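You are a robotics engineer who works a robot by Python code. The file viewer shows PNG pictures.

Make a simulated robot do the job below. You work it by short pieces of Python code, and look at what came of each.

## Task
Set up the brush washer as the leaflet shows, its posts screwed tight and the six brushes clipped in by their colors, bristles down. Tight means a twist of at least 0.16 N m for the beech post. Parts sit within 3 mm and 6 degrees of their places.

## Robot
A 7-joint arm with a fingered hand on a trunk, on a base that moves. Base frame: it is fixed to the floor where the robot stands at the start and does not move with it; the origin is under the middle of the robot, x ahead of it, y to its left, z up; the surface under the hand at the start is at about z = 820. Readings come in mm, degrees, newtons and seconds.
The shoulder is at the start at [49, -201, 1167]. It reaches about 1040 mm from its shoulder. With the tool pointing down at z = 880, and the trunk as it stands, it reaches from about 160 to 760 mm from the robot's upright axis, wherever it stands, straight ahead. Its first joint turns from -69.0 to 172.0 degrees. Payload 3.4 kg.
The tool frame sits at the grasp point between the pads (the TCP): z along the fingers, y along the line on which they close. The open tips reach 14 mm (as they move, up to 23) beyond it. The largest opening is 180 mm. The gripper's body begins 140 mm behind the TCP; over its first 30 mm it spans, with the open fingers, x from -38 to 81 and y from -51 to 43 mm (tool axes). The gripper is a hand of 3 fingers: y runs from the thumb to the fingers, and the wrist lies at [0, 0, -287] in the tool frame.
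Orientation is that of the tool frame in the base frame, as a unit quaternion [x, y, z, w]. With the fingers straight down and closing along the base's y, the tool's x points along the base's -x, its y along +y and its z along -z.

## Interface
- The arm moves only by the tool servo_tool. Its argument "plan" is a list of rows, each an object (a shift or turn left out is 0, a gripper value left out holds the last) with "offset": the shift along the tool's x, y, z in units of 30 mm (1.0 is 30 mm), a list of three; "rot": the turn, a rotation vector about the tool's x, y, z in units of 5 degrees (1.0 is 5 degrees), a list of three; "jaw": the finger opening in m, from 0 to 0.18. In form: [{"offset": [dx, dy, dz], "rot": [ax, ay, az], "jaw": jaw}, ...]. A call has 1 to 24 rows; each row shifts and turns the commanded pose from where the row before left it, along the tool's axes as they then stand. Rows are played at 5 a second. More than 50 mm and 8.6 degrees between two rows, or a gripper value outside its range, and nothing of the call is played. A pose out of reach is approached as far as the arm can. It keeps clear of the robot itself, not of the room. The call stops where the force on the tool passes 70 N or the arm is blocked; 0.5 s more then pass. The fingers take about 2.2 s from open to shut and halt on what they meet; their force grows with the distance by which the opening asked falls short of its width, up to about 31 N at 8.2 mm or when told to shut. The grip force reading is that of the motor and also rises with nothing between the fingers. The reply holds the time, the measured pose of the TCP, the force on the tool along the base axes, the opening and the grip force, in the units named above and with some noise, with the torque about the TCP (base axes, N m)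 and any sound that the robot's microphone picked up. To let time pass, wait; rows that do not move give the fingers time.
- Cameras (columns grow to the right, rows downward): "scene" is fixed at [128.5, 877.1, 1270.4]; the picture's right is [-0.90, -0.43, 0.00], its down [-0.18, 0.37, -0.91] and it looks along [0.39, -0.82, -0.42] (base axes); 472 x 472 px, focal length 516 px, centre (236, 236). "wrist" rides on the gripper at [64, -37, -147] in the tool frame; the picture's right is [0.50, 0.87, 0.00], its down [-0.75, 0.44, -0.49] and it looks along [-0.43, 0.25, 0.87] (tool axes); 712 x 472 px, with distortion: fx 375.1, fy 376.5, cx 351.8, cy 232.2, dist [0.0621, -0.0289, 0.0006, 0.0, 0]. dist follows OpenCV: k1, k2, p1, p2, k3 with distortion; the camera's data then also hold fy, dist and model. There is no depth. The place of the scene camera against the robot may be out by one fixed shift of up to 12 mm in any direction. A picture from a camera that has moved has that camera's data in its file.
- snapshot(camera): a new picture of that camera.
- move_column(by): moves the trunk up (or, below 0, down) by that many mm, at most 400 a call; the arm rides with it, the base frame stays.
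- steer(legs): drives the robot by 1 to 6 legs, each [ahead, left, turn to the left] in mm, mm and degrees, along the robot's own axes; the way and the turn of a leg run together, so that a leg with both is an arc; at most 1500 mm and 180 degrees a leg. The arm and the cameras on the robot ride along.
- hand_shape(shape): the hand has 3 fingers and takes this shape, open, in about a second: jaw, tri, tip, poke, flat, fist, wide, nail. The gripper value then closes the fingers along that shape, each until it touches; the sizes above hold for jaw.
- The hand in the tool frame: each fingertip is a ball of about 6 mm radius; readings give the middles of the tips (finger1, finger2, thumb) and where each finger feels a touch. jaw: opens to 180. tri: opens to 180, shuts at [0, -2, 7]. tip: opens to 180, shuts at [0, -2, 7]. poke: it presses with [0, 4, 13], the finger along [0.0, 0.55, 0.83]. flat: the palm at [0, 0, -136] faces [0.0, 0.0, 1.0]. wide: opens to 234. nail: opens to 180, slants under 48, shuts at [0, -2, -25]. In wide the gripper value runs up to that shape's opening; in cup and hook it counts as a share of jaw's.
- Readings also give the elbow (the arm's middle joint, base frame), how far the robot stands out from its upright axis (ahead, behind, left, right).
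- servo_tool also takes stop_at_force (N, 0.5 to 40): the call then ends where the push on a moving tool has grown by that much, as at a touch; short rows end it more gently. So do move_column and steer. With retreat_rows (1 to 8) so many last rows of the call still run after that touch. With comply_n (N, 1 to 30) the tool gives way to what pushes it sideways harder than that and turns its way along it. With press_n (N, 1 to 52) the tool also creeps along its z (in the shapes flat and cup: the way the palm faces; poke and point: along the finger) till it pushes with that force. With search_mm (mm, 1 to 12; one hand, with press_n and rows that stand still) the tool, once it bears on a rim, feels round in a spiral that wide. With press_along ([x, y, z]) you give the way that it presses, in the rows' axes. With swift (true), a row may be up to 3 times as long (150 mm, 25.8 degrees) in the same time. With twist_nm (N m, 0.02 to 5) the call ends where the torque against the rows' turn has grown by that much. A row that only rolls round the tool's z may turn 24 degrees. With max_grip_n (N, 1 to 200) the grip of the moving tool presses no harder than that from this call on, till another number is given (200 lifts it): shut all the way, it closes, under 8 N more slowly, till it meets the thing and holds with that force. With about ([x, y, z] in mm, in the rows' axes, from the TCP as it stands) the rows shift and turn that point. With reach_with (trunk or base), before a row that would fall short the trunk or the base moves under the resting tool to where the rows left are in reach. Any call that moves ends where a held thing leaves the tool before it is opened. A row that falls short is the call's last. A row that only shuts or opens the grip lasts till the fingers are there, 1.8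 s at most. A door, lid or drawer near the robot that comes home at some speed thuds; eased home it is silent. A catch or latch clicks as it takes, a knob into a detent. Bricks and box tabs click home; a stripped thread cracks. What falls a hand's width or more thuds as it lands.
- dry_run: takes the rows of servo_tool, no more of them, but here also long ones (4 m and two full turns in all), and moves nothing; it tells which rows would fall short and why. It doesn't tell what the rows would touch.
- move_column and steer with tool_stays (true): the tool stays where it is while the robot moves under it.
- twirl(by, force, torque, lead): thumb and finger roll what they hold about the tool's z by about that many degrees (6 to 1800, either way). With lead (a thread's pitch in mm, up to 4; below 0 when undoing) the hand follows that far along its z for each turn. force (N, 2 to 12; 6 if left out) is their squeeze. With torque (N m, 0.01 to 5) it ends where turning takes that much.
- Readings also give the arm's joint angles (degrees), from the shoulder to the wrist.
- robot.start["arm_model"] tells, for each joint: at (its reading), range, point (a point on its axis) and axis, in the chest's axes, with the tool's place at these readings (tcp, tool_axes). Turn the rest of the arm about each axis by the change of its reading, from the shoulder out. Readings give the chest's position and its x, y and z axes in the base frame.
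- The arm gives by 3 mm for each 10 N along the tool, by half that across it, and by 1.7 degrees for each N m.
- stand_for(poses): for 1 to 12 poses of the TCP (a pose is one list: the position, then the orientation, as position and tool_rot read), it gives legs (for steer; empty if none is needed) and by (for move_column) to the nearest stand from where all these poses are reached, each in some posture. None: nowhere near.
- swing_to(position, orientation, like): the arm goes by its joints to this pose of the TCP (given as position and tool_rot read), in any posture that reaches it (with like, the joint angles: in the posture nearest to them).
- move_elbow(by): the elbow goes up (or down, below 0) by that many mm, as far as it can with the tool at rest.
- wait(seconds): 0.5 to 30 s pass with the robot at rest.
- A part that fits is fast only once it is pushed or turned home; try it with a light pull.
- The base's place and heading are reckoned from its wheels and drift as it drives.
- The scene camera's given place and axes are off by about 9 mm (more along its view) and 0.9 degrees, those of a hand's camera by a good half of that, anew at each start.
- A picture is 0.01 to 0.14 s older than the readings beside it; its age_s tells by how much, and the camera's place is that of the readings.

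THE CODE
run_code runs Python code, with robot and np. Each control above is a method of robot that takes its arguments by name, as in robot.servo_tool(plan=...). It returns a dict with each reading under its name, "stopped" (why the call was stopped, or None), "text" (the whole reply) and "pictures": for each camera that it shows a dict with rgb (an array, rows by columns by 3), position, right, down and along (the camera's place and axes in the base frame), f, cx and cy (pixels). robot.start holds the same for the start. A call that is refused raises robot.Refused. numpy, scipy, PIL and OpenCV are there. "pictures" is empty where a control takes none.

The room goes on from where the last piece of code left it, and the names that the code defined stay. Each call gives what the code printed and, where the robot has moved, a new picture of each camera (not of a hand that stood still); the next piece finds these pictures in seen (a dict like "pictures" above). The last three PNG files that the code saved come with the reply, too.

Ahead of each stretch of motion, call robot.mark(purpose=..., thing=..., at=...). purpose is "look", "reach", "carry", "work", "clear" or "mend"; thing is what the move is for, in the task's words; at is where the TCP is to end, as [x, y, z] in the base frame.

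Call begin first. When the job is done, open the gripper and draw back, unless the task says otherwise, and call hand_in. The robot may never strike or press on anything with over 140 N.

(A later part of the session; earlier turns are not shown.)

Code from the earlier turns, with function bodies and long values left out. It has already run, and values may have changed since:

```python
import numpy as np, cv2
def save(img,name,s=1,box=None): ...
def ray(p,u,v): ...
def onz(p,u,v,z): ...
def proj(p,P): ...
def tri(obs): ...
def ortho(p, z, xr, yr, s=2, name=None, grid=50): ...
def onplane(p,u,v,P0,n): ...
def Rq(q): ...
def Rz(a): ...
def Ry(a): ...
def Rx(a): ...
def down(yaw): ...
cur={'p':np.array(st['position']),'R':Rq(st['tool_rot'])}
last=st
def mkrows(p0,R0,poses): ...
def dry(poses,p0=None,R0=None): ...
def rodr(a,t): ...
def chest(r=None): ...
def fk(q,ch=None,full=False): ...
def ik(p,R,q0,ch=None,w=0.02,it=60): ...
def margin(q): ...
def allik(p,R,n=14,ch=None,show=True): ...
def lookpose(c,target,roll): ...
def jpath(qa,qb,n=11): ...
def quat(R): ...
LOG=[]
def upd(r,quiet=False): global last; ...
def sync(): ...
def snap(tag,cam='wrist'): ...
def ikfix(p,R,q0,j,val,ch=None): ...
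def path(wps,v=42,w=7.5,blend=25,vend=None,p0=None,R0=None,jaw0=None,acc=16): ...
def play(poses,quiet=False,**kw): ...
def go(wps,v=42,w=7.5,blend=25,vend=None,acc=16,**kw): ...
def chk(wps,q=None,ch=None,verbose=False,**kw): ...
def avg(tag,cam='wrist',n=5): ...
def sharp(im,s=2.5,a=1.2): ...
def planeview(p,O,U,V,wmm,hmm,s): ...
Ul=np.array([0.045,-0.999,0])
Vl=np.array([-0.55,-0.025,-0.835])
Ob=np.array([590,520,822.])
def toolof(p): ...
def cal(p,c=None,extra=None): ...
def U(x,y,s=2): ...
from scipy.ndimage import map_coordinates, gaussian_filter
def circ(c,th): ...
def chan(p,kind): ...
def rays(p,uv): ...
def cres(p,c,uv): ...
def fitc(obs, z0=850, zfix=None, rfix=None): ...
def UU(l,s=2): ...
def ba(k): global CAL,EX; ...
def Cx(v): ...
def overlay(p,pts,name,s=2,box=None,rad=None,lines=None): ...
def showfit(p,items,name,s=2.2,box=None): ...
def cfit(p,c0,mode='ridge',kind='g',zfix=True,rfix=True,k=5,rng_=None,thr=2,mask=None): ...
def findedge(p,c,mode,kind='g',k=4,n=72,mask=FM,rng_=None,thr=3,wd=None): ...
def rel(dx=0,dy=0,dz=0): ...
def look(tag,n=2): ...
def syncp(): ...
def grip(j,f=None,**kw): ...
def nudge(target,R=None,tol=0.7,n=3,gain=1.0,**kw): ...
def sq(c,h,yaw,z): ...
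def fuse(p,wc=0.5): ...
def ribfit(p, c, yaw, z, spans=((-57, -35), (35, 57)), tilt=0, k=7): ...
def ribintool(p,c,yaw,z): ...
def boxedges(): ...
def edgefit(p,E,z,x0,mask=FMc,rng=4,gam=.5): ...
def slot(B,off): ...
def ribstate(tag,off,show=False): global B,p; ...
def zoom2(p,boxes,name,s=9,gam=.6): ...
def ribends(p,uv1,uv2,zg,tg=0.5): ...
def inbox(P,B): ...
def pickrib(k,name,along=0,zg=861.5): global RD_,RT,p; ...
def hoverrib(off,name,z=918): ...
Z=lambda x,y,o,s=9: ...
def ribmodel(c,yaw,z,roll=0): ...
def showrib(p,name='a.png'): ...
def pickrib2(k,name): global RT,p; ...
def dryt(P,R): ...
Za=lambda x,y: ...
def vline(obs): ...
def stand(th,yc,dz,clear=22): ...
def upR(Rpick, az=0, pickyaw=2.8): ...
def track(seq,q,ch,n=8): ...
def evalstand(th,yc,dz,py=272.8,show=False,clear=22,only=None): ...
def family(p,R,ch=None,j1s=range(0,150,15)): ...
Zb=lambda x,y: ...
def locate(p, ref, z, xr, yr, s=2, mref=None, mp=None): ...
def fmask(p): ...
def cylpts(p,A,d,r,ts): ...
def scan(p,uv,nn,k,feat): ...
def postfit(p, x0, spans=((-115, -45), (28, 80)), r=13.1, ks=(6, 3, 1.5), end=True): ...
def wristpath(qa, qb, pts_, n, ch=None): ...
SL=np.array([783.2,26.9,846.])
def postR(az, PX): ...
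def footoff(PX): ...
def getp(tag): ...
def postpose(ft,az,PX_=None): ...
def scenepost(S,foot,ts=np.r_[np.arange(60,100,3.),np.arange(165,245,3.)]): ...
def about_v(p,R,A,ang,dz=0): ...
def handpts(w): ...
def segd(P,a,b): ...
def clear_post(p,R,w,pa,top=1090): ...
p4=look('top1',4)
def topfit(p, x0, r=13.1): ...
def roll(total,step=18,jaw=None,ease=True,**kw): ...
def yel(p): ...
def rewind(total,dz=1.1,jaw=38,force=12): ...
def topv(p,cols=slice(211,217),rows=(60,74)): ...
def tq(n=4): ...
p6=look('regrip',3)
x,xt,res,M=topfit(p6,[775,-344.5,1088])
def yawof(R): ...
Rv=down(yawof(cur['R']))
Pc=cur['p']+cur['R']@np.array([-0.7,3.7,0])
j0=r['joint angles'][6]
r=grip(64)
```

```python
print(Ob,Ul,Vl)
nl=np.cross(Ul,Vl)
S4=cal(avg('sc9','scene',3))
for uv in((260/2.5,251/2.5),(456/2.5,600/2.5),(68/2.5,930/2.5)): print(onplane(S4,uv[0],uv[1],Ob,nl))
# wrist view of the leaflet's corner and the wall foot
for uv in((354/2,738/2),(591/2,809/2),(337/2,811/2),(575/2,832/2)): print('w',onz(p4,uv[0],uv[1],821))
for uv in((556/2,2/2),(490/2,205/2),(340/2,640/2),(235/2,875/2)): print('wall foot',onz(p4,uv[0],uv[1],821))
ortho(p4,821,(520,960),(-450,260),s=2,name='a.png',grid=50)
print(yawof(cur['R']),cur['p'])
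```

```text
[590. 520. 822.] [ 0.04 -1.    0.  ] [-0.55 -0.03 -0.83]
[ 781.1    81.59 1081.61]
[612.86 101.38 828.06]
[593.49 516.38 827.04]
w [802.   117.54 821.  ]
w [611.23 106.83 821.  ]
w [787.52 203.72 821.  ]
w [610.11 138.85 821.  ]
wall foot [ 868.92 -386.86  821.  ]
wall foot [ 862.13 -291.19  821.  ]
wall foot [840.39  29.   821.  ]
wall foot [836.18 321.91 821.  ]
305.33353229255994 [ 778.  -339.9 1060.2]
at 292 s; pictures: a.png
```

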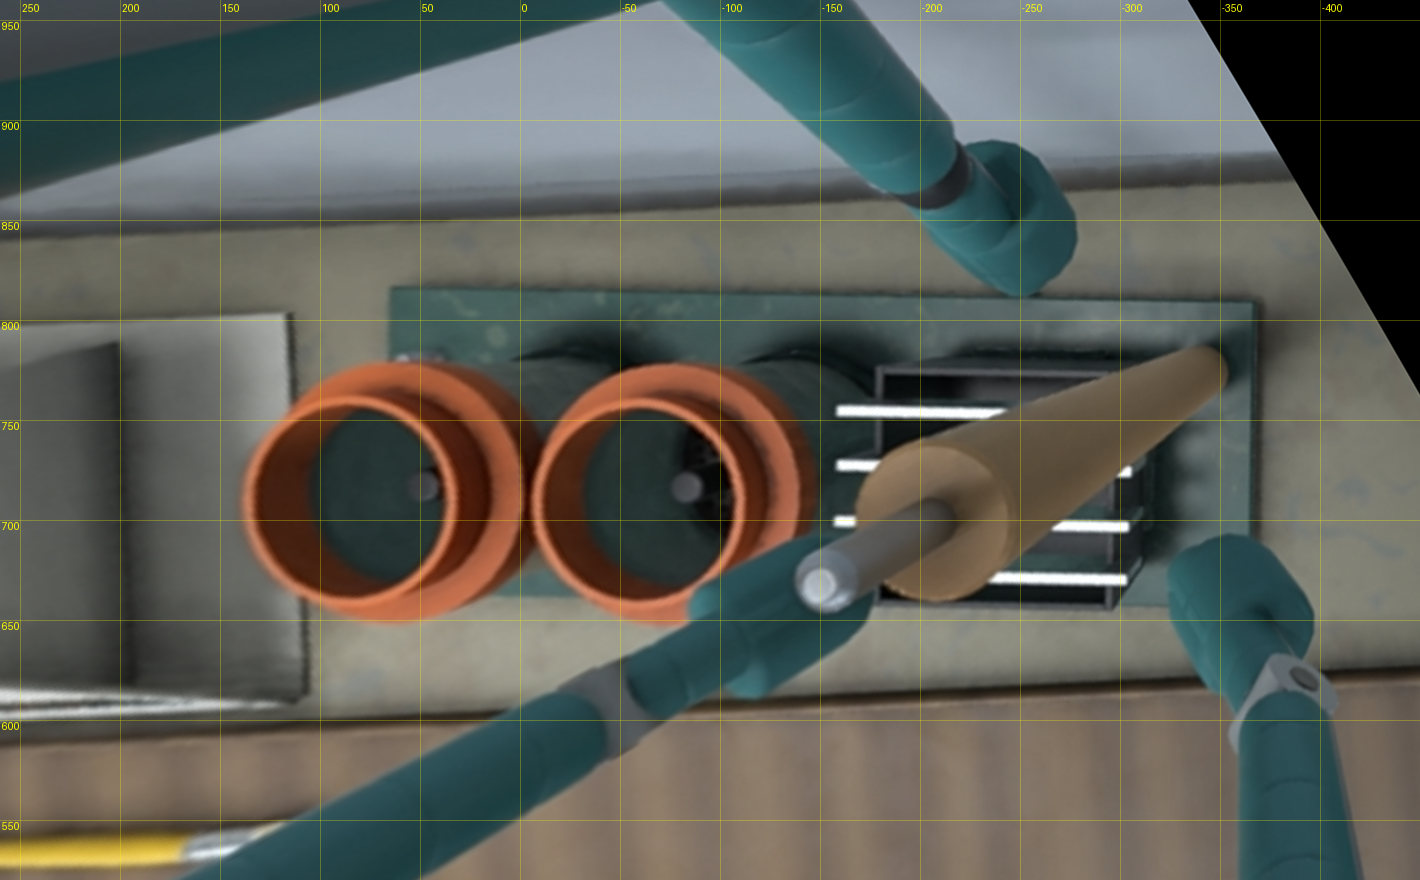

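```python
pa_=cal(getp('st3')[0]);pb_=p4;pc_=cal(getp('top2')[0]);pd_=cal(getp('regrip')[0])
ims=[]
for q_ in(pa_,pb_,pc_,pd_):
    print(q_['position'])
    # view on the vertical plane through x=886 at y=-344, parallel to the table
    O=np.array([886.,-344,1000])+np.array([-.048,.999,0])*150
    im=planeview(q_,O,np.array([.048,-.999,0]),np.array([0,0,-1.]),420,260,2);im=np.array(im).astype(float)
    g=im.mean(2);g=g/(gaussian_filter(g,25)+1);ims.append(np.clip((g-1)*1500+128,0,255))
save(np.vstack([np.hstack(ims[:2]),np.hstack(ims[2:])]).astype(np.uint8)[...,None].repeat(3,2),'a.png')
```

```text
[ 611.65 -345.7  1017.9 ]
[ 810.6  -408.03 1221.25]
[ 841.31 -373.35 1220.95]
[ 705.6  -327.25 1216.28]
at 292 s; pictures: a.png
```

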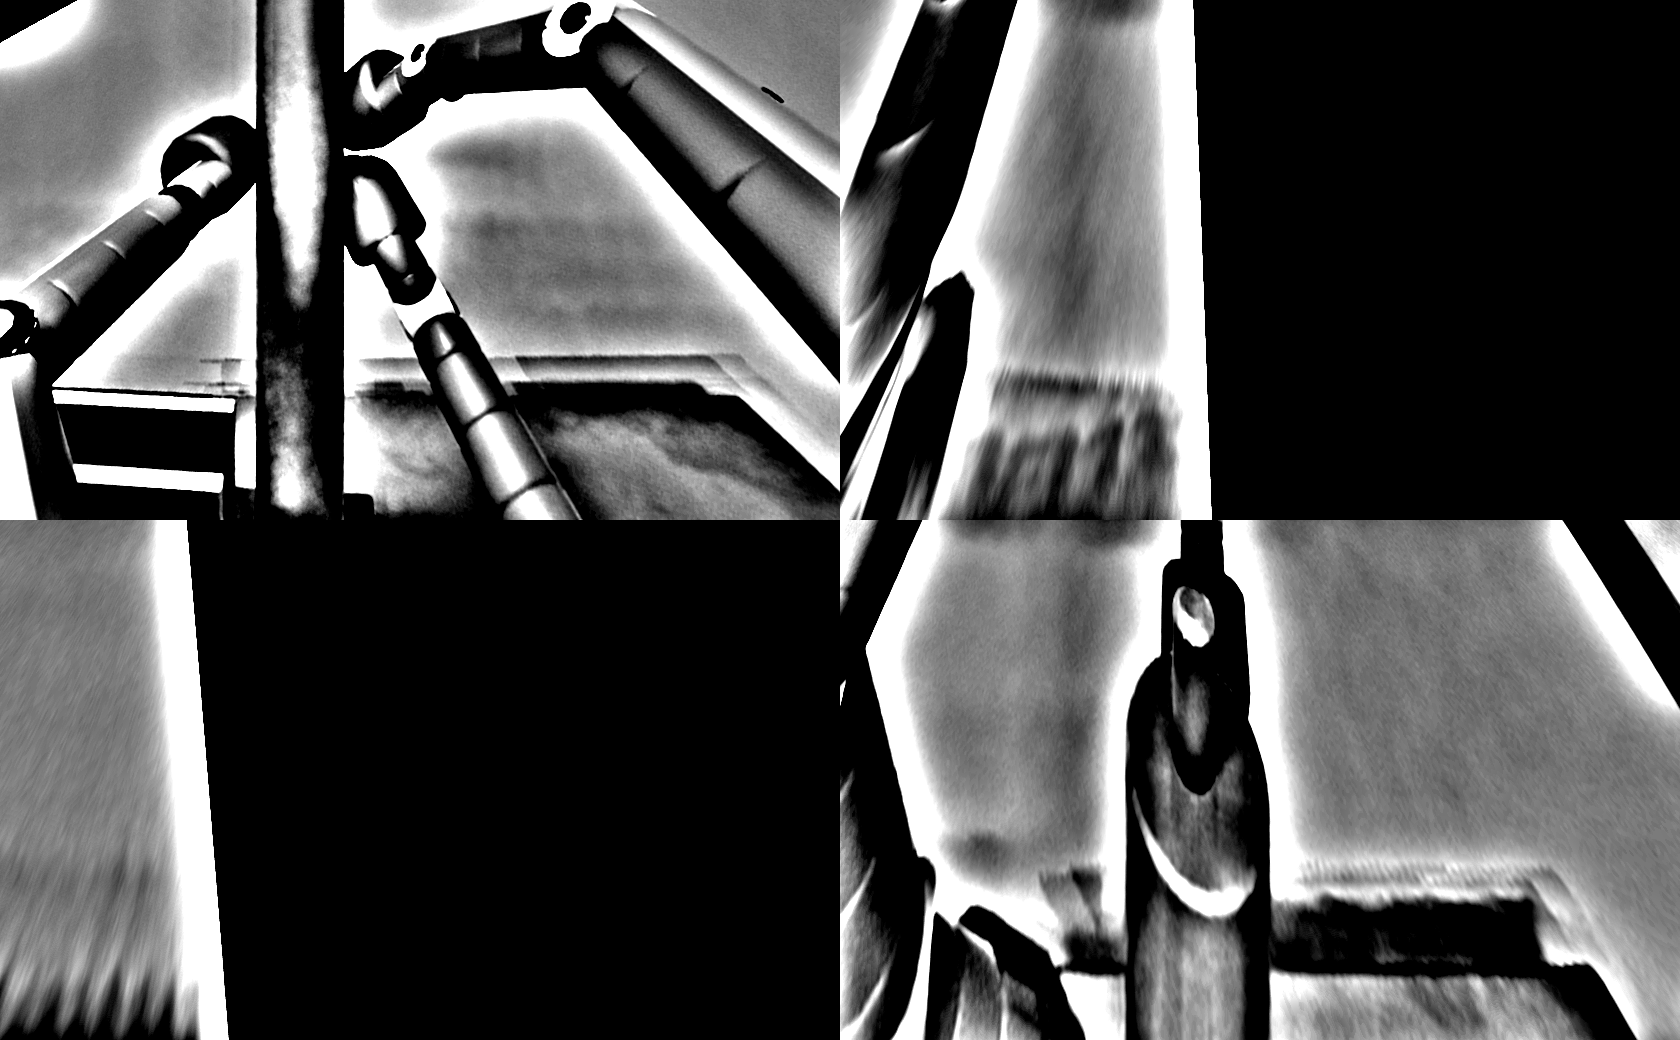

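```python
PA=np.array([775.6,-344.2])
wps=[([778,-336,1082],cur['R']),([772,-295,1102],down(298)),([715,-235,1102],down(285))]
PS=path(wps,v=36,blend=15,acc=14)
print([round(clear_post(P,R,64,PA,1087)) for P,R,_ in PS]);dry(PS)
robot.mark(purpose='clear',thing='post',at=[715.,-235,1102])
r=play(PS)
pre=look('pre steer2',3)
robot.mark(purpose='reach',thing='second post',at=[706.,-40,1102])
r=robot.steer(legs=[[0,195,0]]);upd(r);sync();print(r['robot x, y, heading'],r['chest position'])
post=look('post steer2',3)
```

```text
[13, 11, 20, 27, 44, 56, 61]
every row is in reach
fingertips at the last pose, as now bent (base frame): [[724.0, -198.0, 1095.0], [741.0, -262.0, 1095.0], [677.0, -245.0, 1094.0]]
t 293.8 stop None p [714.6, -235.5, 1101.7] F [0.9, -0.1, 0.8] T [0.02, 0.01, -0.01] open 64.3 gf 0.1 q [101.1, 36.6, -77.8, 76.2, 92.1, -108.2, 28.5]
   joints allow a turn about the tool's z of : [140.0, -200.0]
  err [-0.4 -0.5 -0.3] [-0.05 -0.25 -0.37] rows 7
t 295.6 stop None p [705.4, -51.9, 1102.3] F [0.3, 0.3, 0.2] T [0.01, -0.03, 0.02] open 64.3 gf 0.1 q [101.0, 37.0, -77.7, 76.2, 92.1, -108.1, 28.1]
[8.7, 191.6, 2.5] [31.3, 184.9, 1226.3]
at 296 s; pictures: scene, wrist
```

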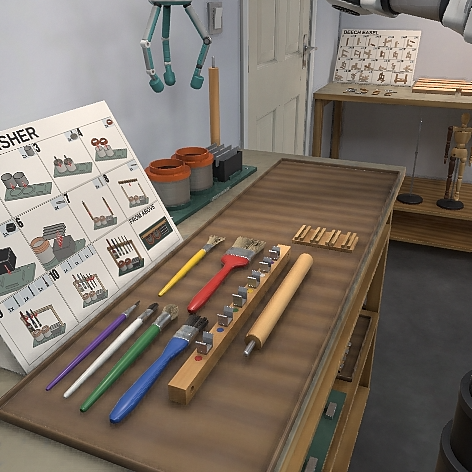

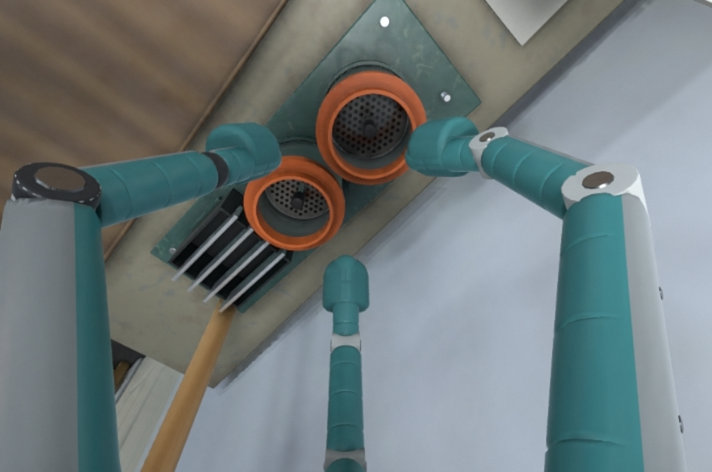

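```python
ortho(post,833.5,(640,880),(-120,130),s=4,name='a.png',grid=20)
overlay(post,[SL,SL-[0,0,12.5],[735,-44,924],[734,-151,924],[775.6,-344.2,833],[775.6,-344.2,1000]],'b.png',s=2.2)
zoom2(post,[(425,80,470,115)],'c.png',s=20)
```

```text
at 296 s; pictures: a.png, b.png, c.png
```

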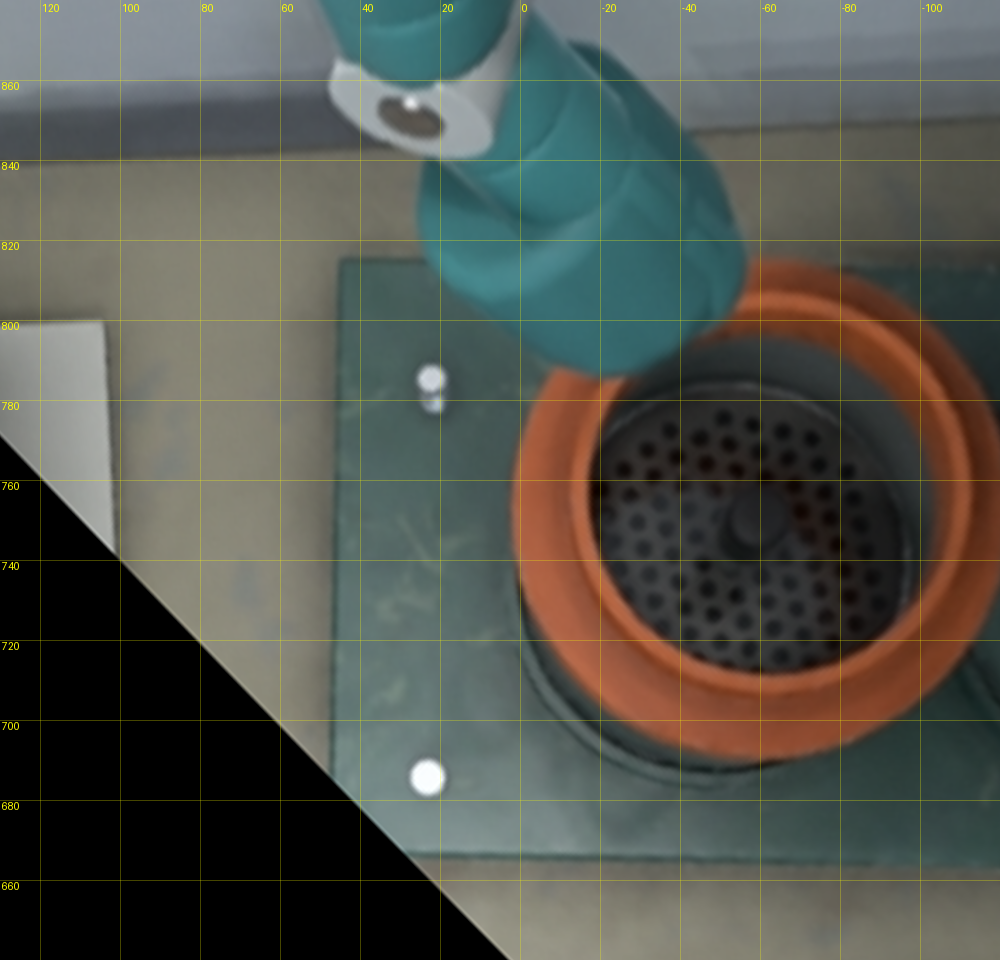

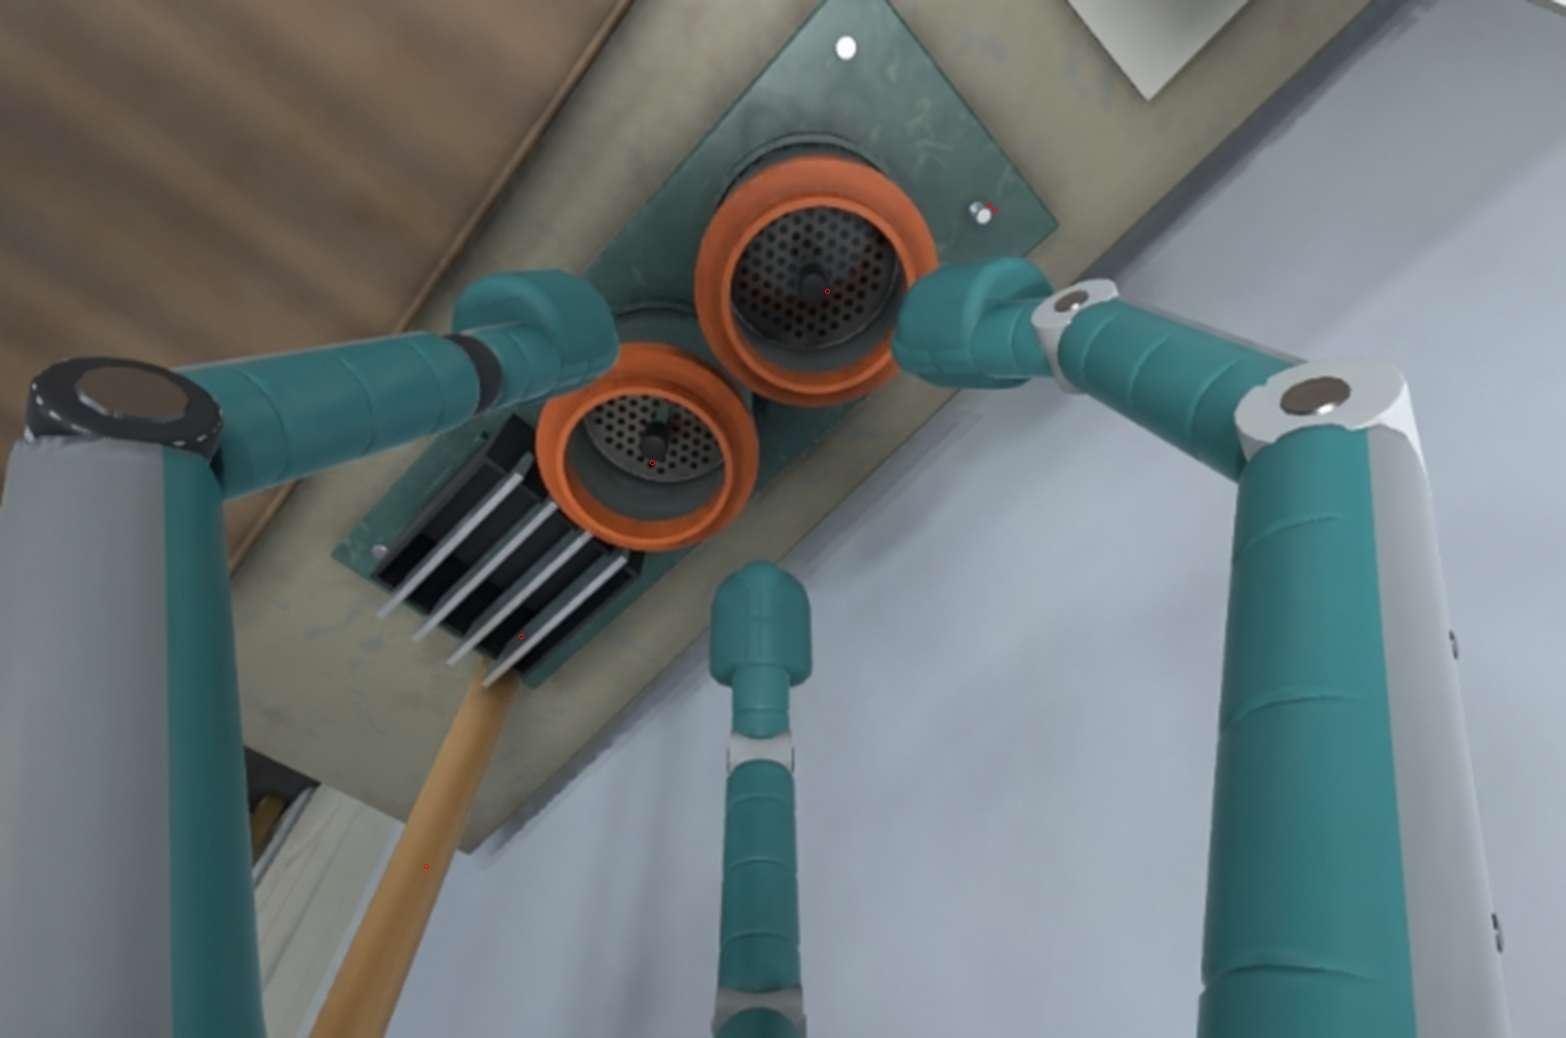

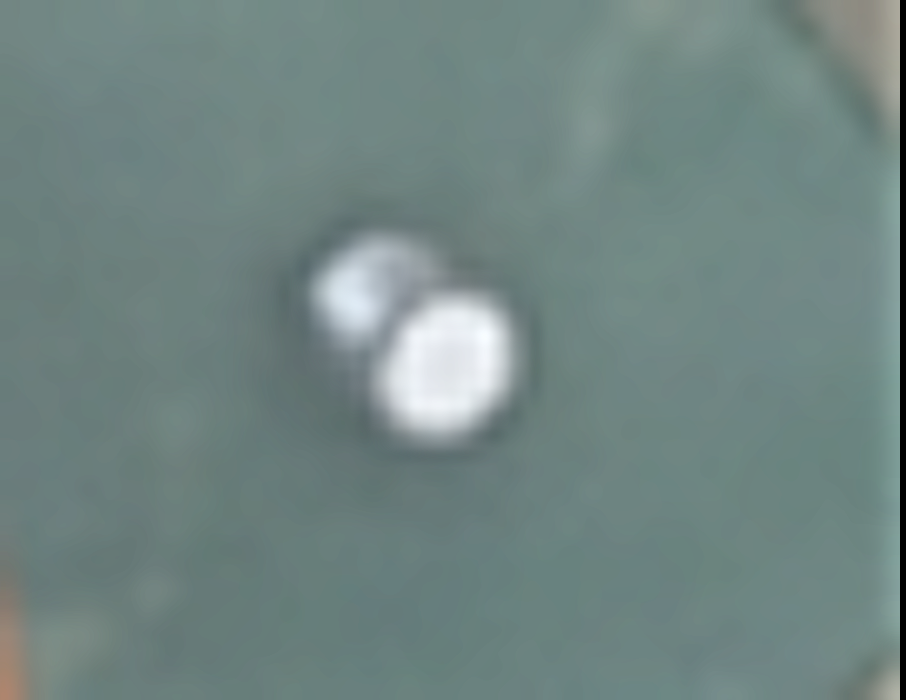

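```python
SL2=onz(post,446.8,97.8,845.5);print(SL2,SL2-SL)
RP=down(272.6)
wps=[([470,165,1010],down(276),50),([359,252,905],RP,50)]
PS=path(wps,v=46,blend=60);dry(PS);chk(wps)
robot.mark(purpose='reach',thing='second post',at=[359.,252,905])
r=play(PS)
h1=look('post1 hover',3);ortho(h1,839.5,(280,480),(60,400),s=4,name='a.png',grid=20)
```

```text
[781.58  21.43 845.5 ] [-1.62 -5.47 -0.5 ]
every row is in reach
fingertips at the last pose, as now bent (base frame): [[377.0, 290.0, 897.0], [380.0, 224.0, 897.0], [320.0, 254.0, 896.0]]
chk worst 0.0 margin 8.0 end q [  99.91   20.91 -102.4   136.03   87.58  -78.42  114.45]
t 299.5 stop None p [359.7, 256.5, 905.9] F [0.5, 0.3, -0.3] T [-0.03, 0.02, -0.01] open 49.0 gf 0.1 q [94.8, 20.9, -95.1, 136.0, 87.7, -85.9, 115.0]
   joints allow a turn about the tool's z of : [60.0, -280.0]
  err [0.7 4.5 0.9] [ 0.08  0.08 -0.17] rows 14
at 300 s; pictures: scene, wrist, a.png
```

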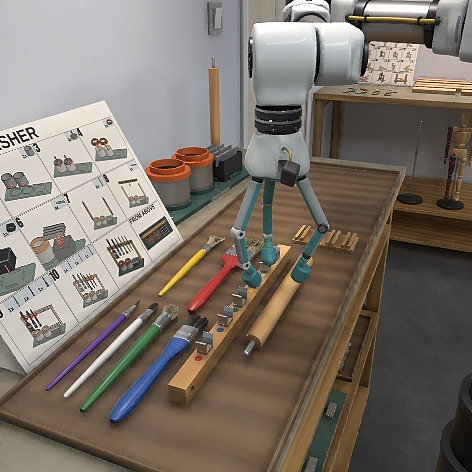

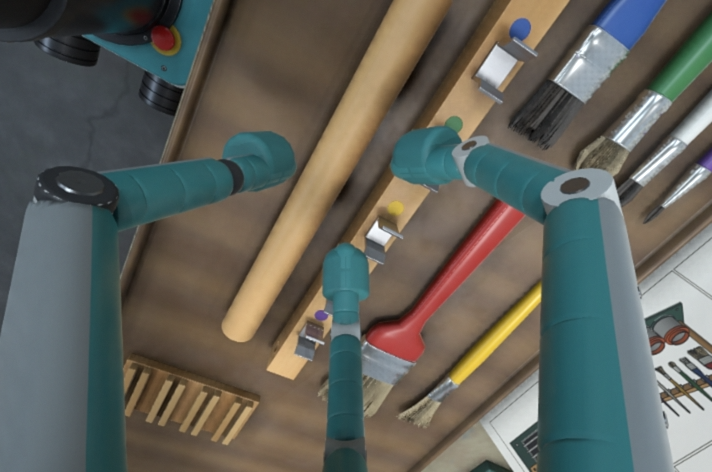

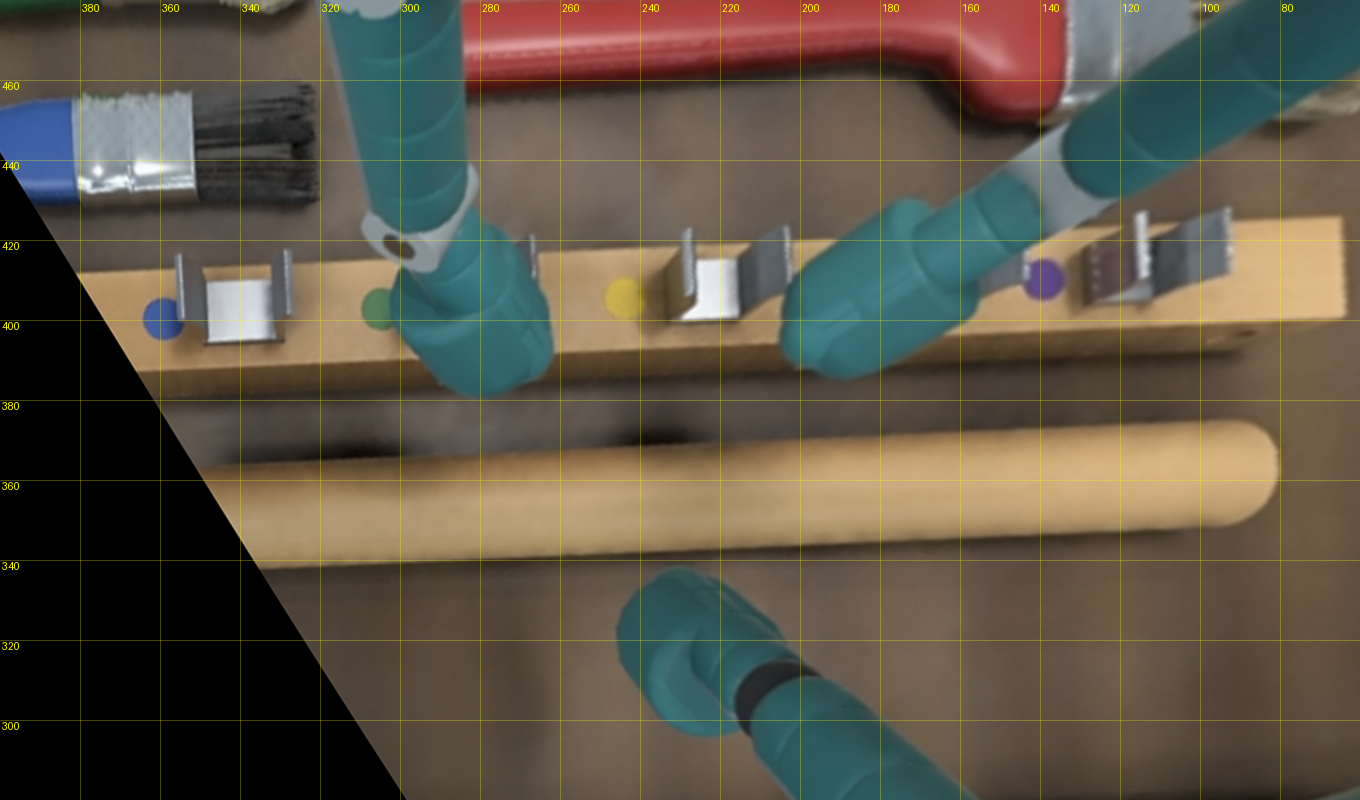

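```python
X1,foot,d,res,obs=postfit(h1,[-5,66.5,0,0,-160],spans=((-140,-50),(10,70)));print(X1,foot,d,res,h1['tp'],cur['p'])
A1=foot+d*157;print('grasp axis point',A1)
tgt=A1+np.array([6.5,0.3,0]);tgt[2]=845.5
dl=tgt-h1['tp'];print(dl)
```

```text
[  -4.71   67.37   -0.     -0.01 -163.88] [361.94  91.88 837.04] [-0.05  1.    0.01] 0.1 [359.37 255.73 905.65] [359. 252. 905.]
grasp axis point [354.88 248.72 838.23]
[  2.01  -6.7  -60.15]
at 300 s; pictures: none, as the robot has not moved
```

```python
T1=rel(1.6,-3,-60)
robot.mark(purpose='reach',thing='second post',at=list(map(float,T1)))
r=go([(rel(1.6,-3,-25),RP),(T1,RP)],v=22,acc=10,blend=8,vend=4,stop_at_force=5)
h2=look('post1 low',3);X1,foot,d,res,obs=postfit(h2,[-6.5,7,0,0,-158],spans=((-140,-50),(28,70)));print(X1,foot,d,res,h2['tp'])
```

```text
t 302.6 stop None p [360.6, 253.0, 844.7] F [-0.2, 0.3, 0.1] T [0.02, -0.01, 0.0] open 49.1 gf 0.0 q [89.0, 21.1, -101.7, 134.7, 77.7, -83.6, 114.6]
   joints allow a turn about the tool's z of : [60.0, -290.0]
  err [ 0.   4.  -0.3] [ 0.    0.   -0.17] rows 5
[  -5.52    5.44   -0.      0.   -158.27] [362.77  93.88 839.06] [-0.04  1.   -0.  ] 0.09 [361.31 252.23 844.28]
at 303 s; pictures: scene, wrist
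```

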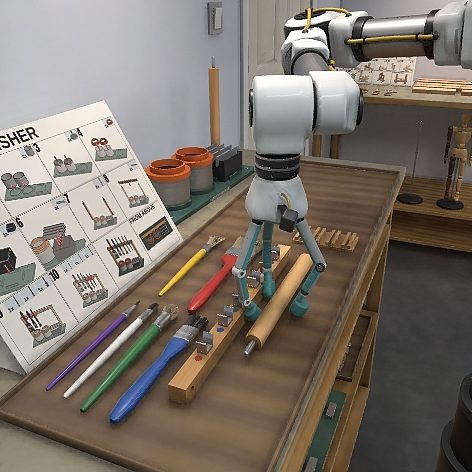

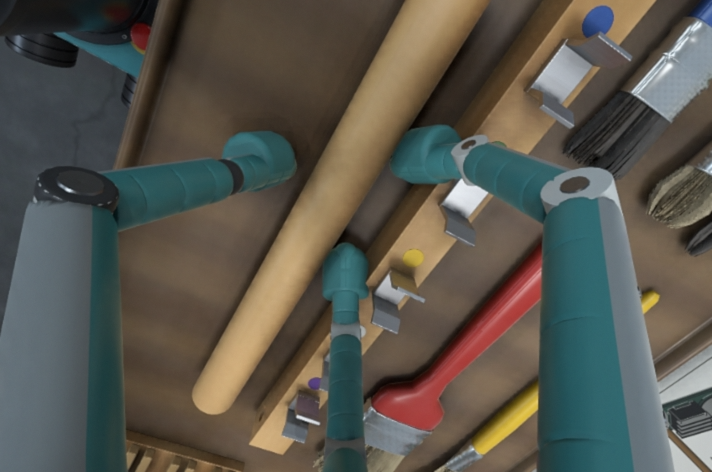

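```python
r=grip(0,15)
robot.mark(purpose='carry',thing='second post',at=list(map(float,rel(0,0,70))))
r=go([(rel(0,0,70),RP)],v=22,acc=8)
h3=look('post1 lifted',3);X1,foot,d,res,obs=postfit(h3,[-10.4,5,0,0,-158],spans=((-140,-50),(28,70)));print(X1,foot,d,res,h3['tp'],r['fingertips'])
```

```text
t 304.0 stop None p [360.7, 252.9, 844.8] F [0.2, -0.3, 0.0] T [0.01, -0.02, 0.02] open 29.1 gf 0.1 q [89.0, 21.1, -101.7, 134.7, 77.7, -83.6, 114.6]
   mean force : [-0.05, -0.15, 0.12]
   touch : [None, [-13.3, 5.2, 9.3], [-0.7, -19.9, 8.1]]
   joints allow a turn about the tool's z of : [60.0, -290.0]
  err [ 0.1  3.9 -0.2] [ 0.    0.   -0.17] rows 1
  tips [[21.2, 11.6, 7.3], [-13.0, 10.8, 8.2], [0.5, -24.8, 8.4]]
t 305.8 stop None p [361.0, 252.0, 916.1] F [0.1, -0.4, -0.7] T [0.01, 0.0, -0.03] open 25.2 gf 14.6 q [96.1, 21.5, -92.4, 136.6, 90.3, -87.4, 115.0]
   touch : [[8.1, 4.2, 4.7], [2.6, 6.0, 6.7], [1.5, -22.2, 7.5]]
   joints allow a turn about the tool's z of : [50.0, -280.0]
  err [0.4 3.  1.1] [ 0.08 -0.08 -0.17] rows 6
[  -3.72   28.89    0.09    0.22 -148.54] [349.88 107.93 917.76] [ 0.05  0.98 -0.21] 0.49 [360.46 252.98 914.91] [[9.3, 6.7, 4.2], [1.6, 7.4, 5.3], [0.3, -25.3, 6.8]]
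at 306 s; pictures: scene, wrist
```

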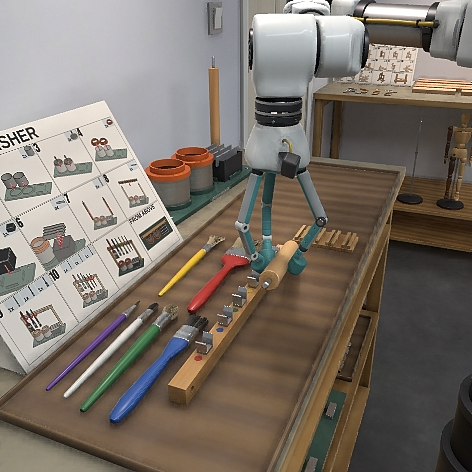

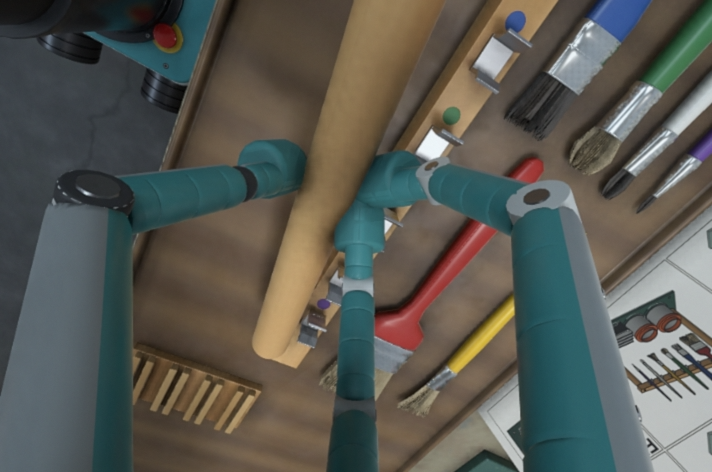

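```python
best=[]
for sy in(0,.1,.2):
  for sz in(-.25,-.35,-.45):
    X,foot,d,res,obs=postfit(h3,[-9,6,sy,sz,-158],spans=((-135,-50),(25,55)),ks=(10,6,3,1.5));best.append((res,X,foot,d,sum(len(o) for o in obs)))
for b_ in sorted(best,key=lambda t:t[0])[:5]: print(b_)
res,X1,foot,d,_=sorted(best,key=lambda t:t[0])[0]
S5=cal(avg('sc10','scene',3))
overlay(h3,[foot+d*t for t in(0,50,100,158,200)],'a.png',s=2,rad=13)
overlay(S5,[foot+d*t for t in(0,158,259,287)],'b.png',s=7,box=(220,200,340,320))
```

```text
(0.09, array([  -8.67,    3.98,   -0.19,   -0.93, -147.4 ]), array([376.53, 146.81, 811.31]), array([-0.17,  0.72,  0.68]), 83)
(0.1, array([  -8.68,    7.86,   -0.19,   -1.13, -215.92]), array([384.77, 111.98, 746.55]), array([-0.15,  0.65,  0.74]), 83)
(0.11, array([  -8.62,   11.  ,   -0.19,   -1.26, -206.93]), array([381.4 , 126.43, 742.6 ]), array([-0.14,  0.61,  0.78]), 88)
(0.14, array([ -10.41,    4.63,    0.17,   -0.05, -126.93]), array([333.86, 126.8 , 904.26]), array([0.13, 0.99, 0.05]), 16)
(0.23, array([  -7.9 ,   10.18,    0.32,    0.17, -158.  ]), array([311.55, 102.04, 929.12]), array([ 0.26,  0.95, -0.15]), 23)
at 306 s; pictures: a.png, b.png
```

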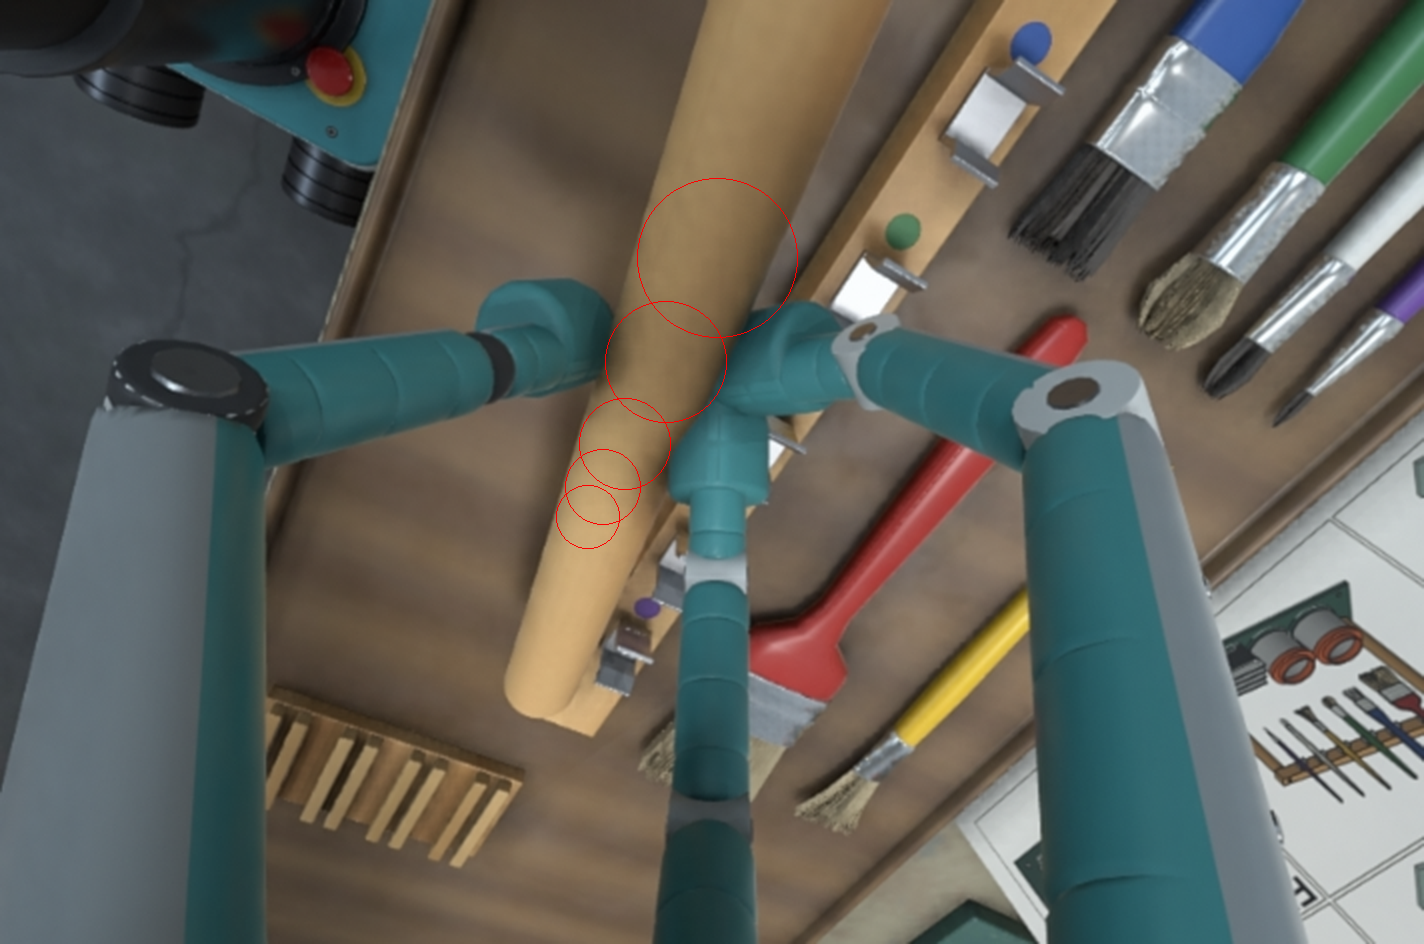

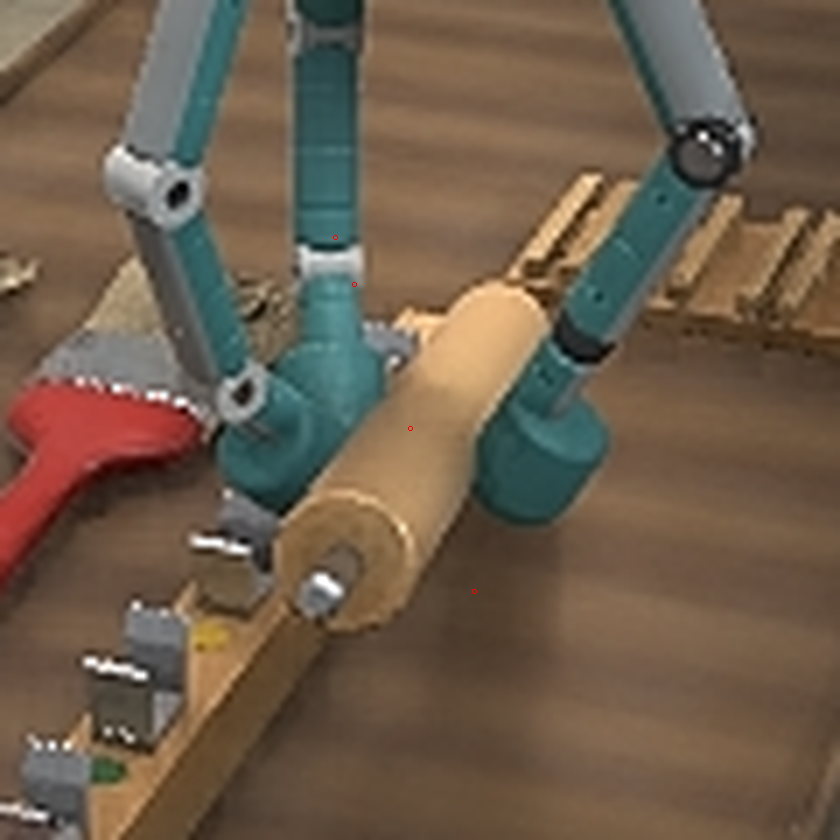

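```python
SH=np.array([-1.6,-5.,0])
def sc(tag,n=3):
    S=cal(avg(tag,'scene',n));S['position']=S['position']+SH;return S
S5=sc('sc11')
f0=tri([(h3,545/2,688/2),(S5,220+497/7-.5,200+320/7-.5)]);print(f0)
f0=np.array(f0[0] if isinstance(f0,tuple) else f0);ft=h3['Rt'].T@(f0-h3['tp']);print(ft)
X1,foot,d,res,obs=postfit(h3,[-9,6,(ft[1]+9)/ft[0],(ft[2]-6)/ft[0],-np.linalg.norm(ft-[0,-9,6])],spans=((-140,-50),(25,55)),ks=(6,4,3,1.5));print(X1,foot,d,res,[len(o) for o in obs])
overlay(h3,[foot+d*t for t in(0,50,100,158,200)],'a.png',s=2,rad=13)
overlay(S5,[foot+d*t for t in(0,158,259,287)],'b.png',s=7,box=(220,200,340,320))
```

```text
(array([385.36, 108.99, 868.4 ]), [2.01, 2.01])
[-144.98   18.77   46.3 ]
[  -8.66    5.61   -0.19   -0.3  -154.  ] [385.13 108.73 865.7 ] [-0.22  0.93  0.28] 0.1 [54, 60, 14]
at 306 s; pictures: a.png, b.png
```

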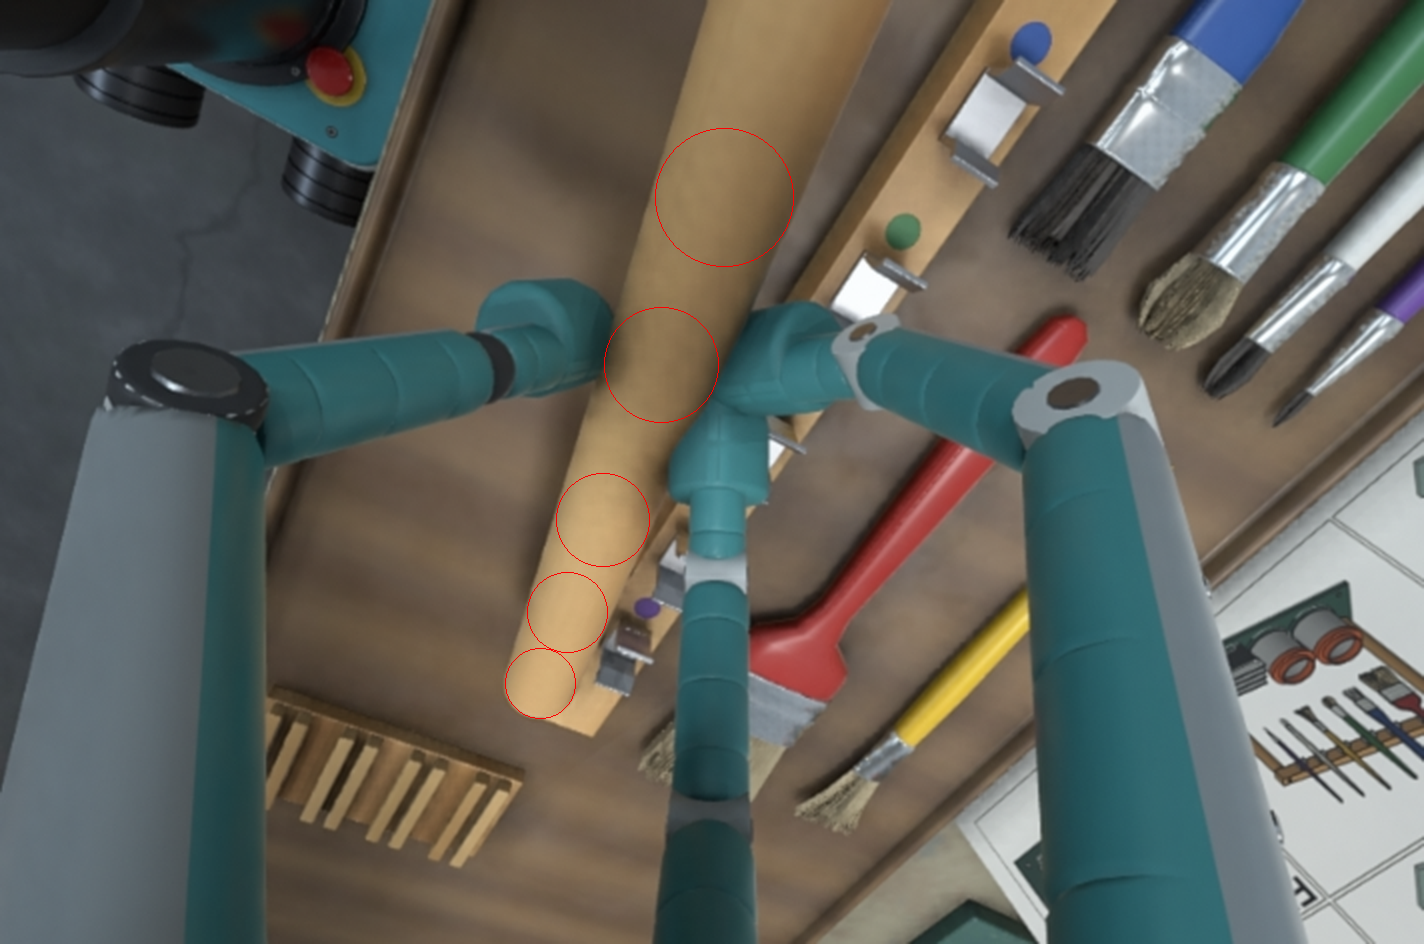

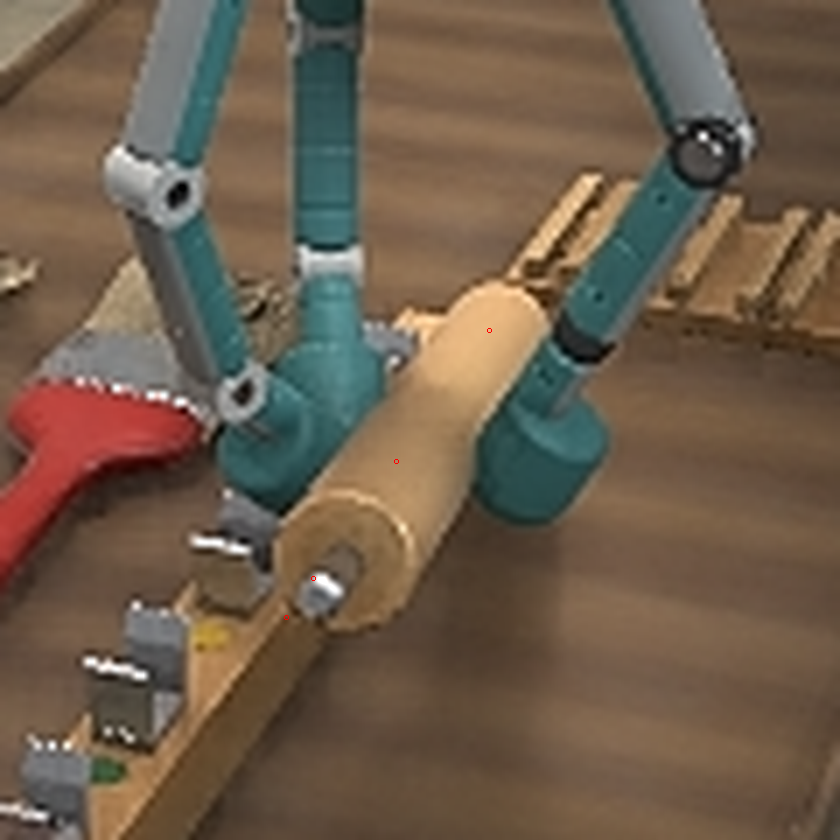

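```python
G=cur['p']+cur['R']@np.array([3,-9,5.6])
ps=[about_v(cur['p'],cur['R'],G,-a,dz) for a,dz in((1,2),(4,2),(7.5,0),(10.7,-5),(11,-12))]
robot.mark(purpose='mend',thing='second post',at=list(map(float,ps[-1][0])))
r=play(ps,stop_at_force=4)
h4=look('post1 back',3);X1,foot,d,res,obs=postfit(h4,X1,spans=((-140,-50),(25,55)),ks=(10,6,4,3,1.5));print(X1,foot,d,res,[len(o) for o in obs],r['fingertips'])
overlay(h4,[foot+d*t for t in(0,50,100,158,200)],'a.png',s=2,rad=13)
a1=np.array(ortho(h1,850.5,(370,470),(50,400),s=3,name='b.png',grid=20));a2=np.array(ortho(h4,850.5,(370,470),(50,400),s=3,name='c.png',grid=20))
```

```text
t 307.6 stop None p [361.6, 251.4, 902.8] F [-0.2, 0.3, -0.8] T [0.05, -0.01, -0.02] open 26.2 gf 14.6 q [94.8, 21.9, -93.8, 136.8, 88.2, -87.0, 125.6]
   touch : [[7.5, 3.3, 3.9], [0.6, 2.7, 6.3], [0.1, -22.6, 7.6]]
   joints allow a turn about the tool's z of : [40.0, -290.0]
  err [ 1.66  4.09 -0.2 ] [0.09 0.07 0.21] rows 5
[ -10.03    5.16   -0.17   -0.31 -152.61] [355.61 106.46 852.13] [-0.03  0.96  0.29] 0.1 [59, 60, 15] [[8.5, 4.7, 4.3], [0.1, 5.0, 6.0], [-0.4, -25.6, 7.7]]
at 308 s; pictures: scene, wrist, a.png, b.png, c.png
```

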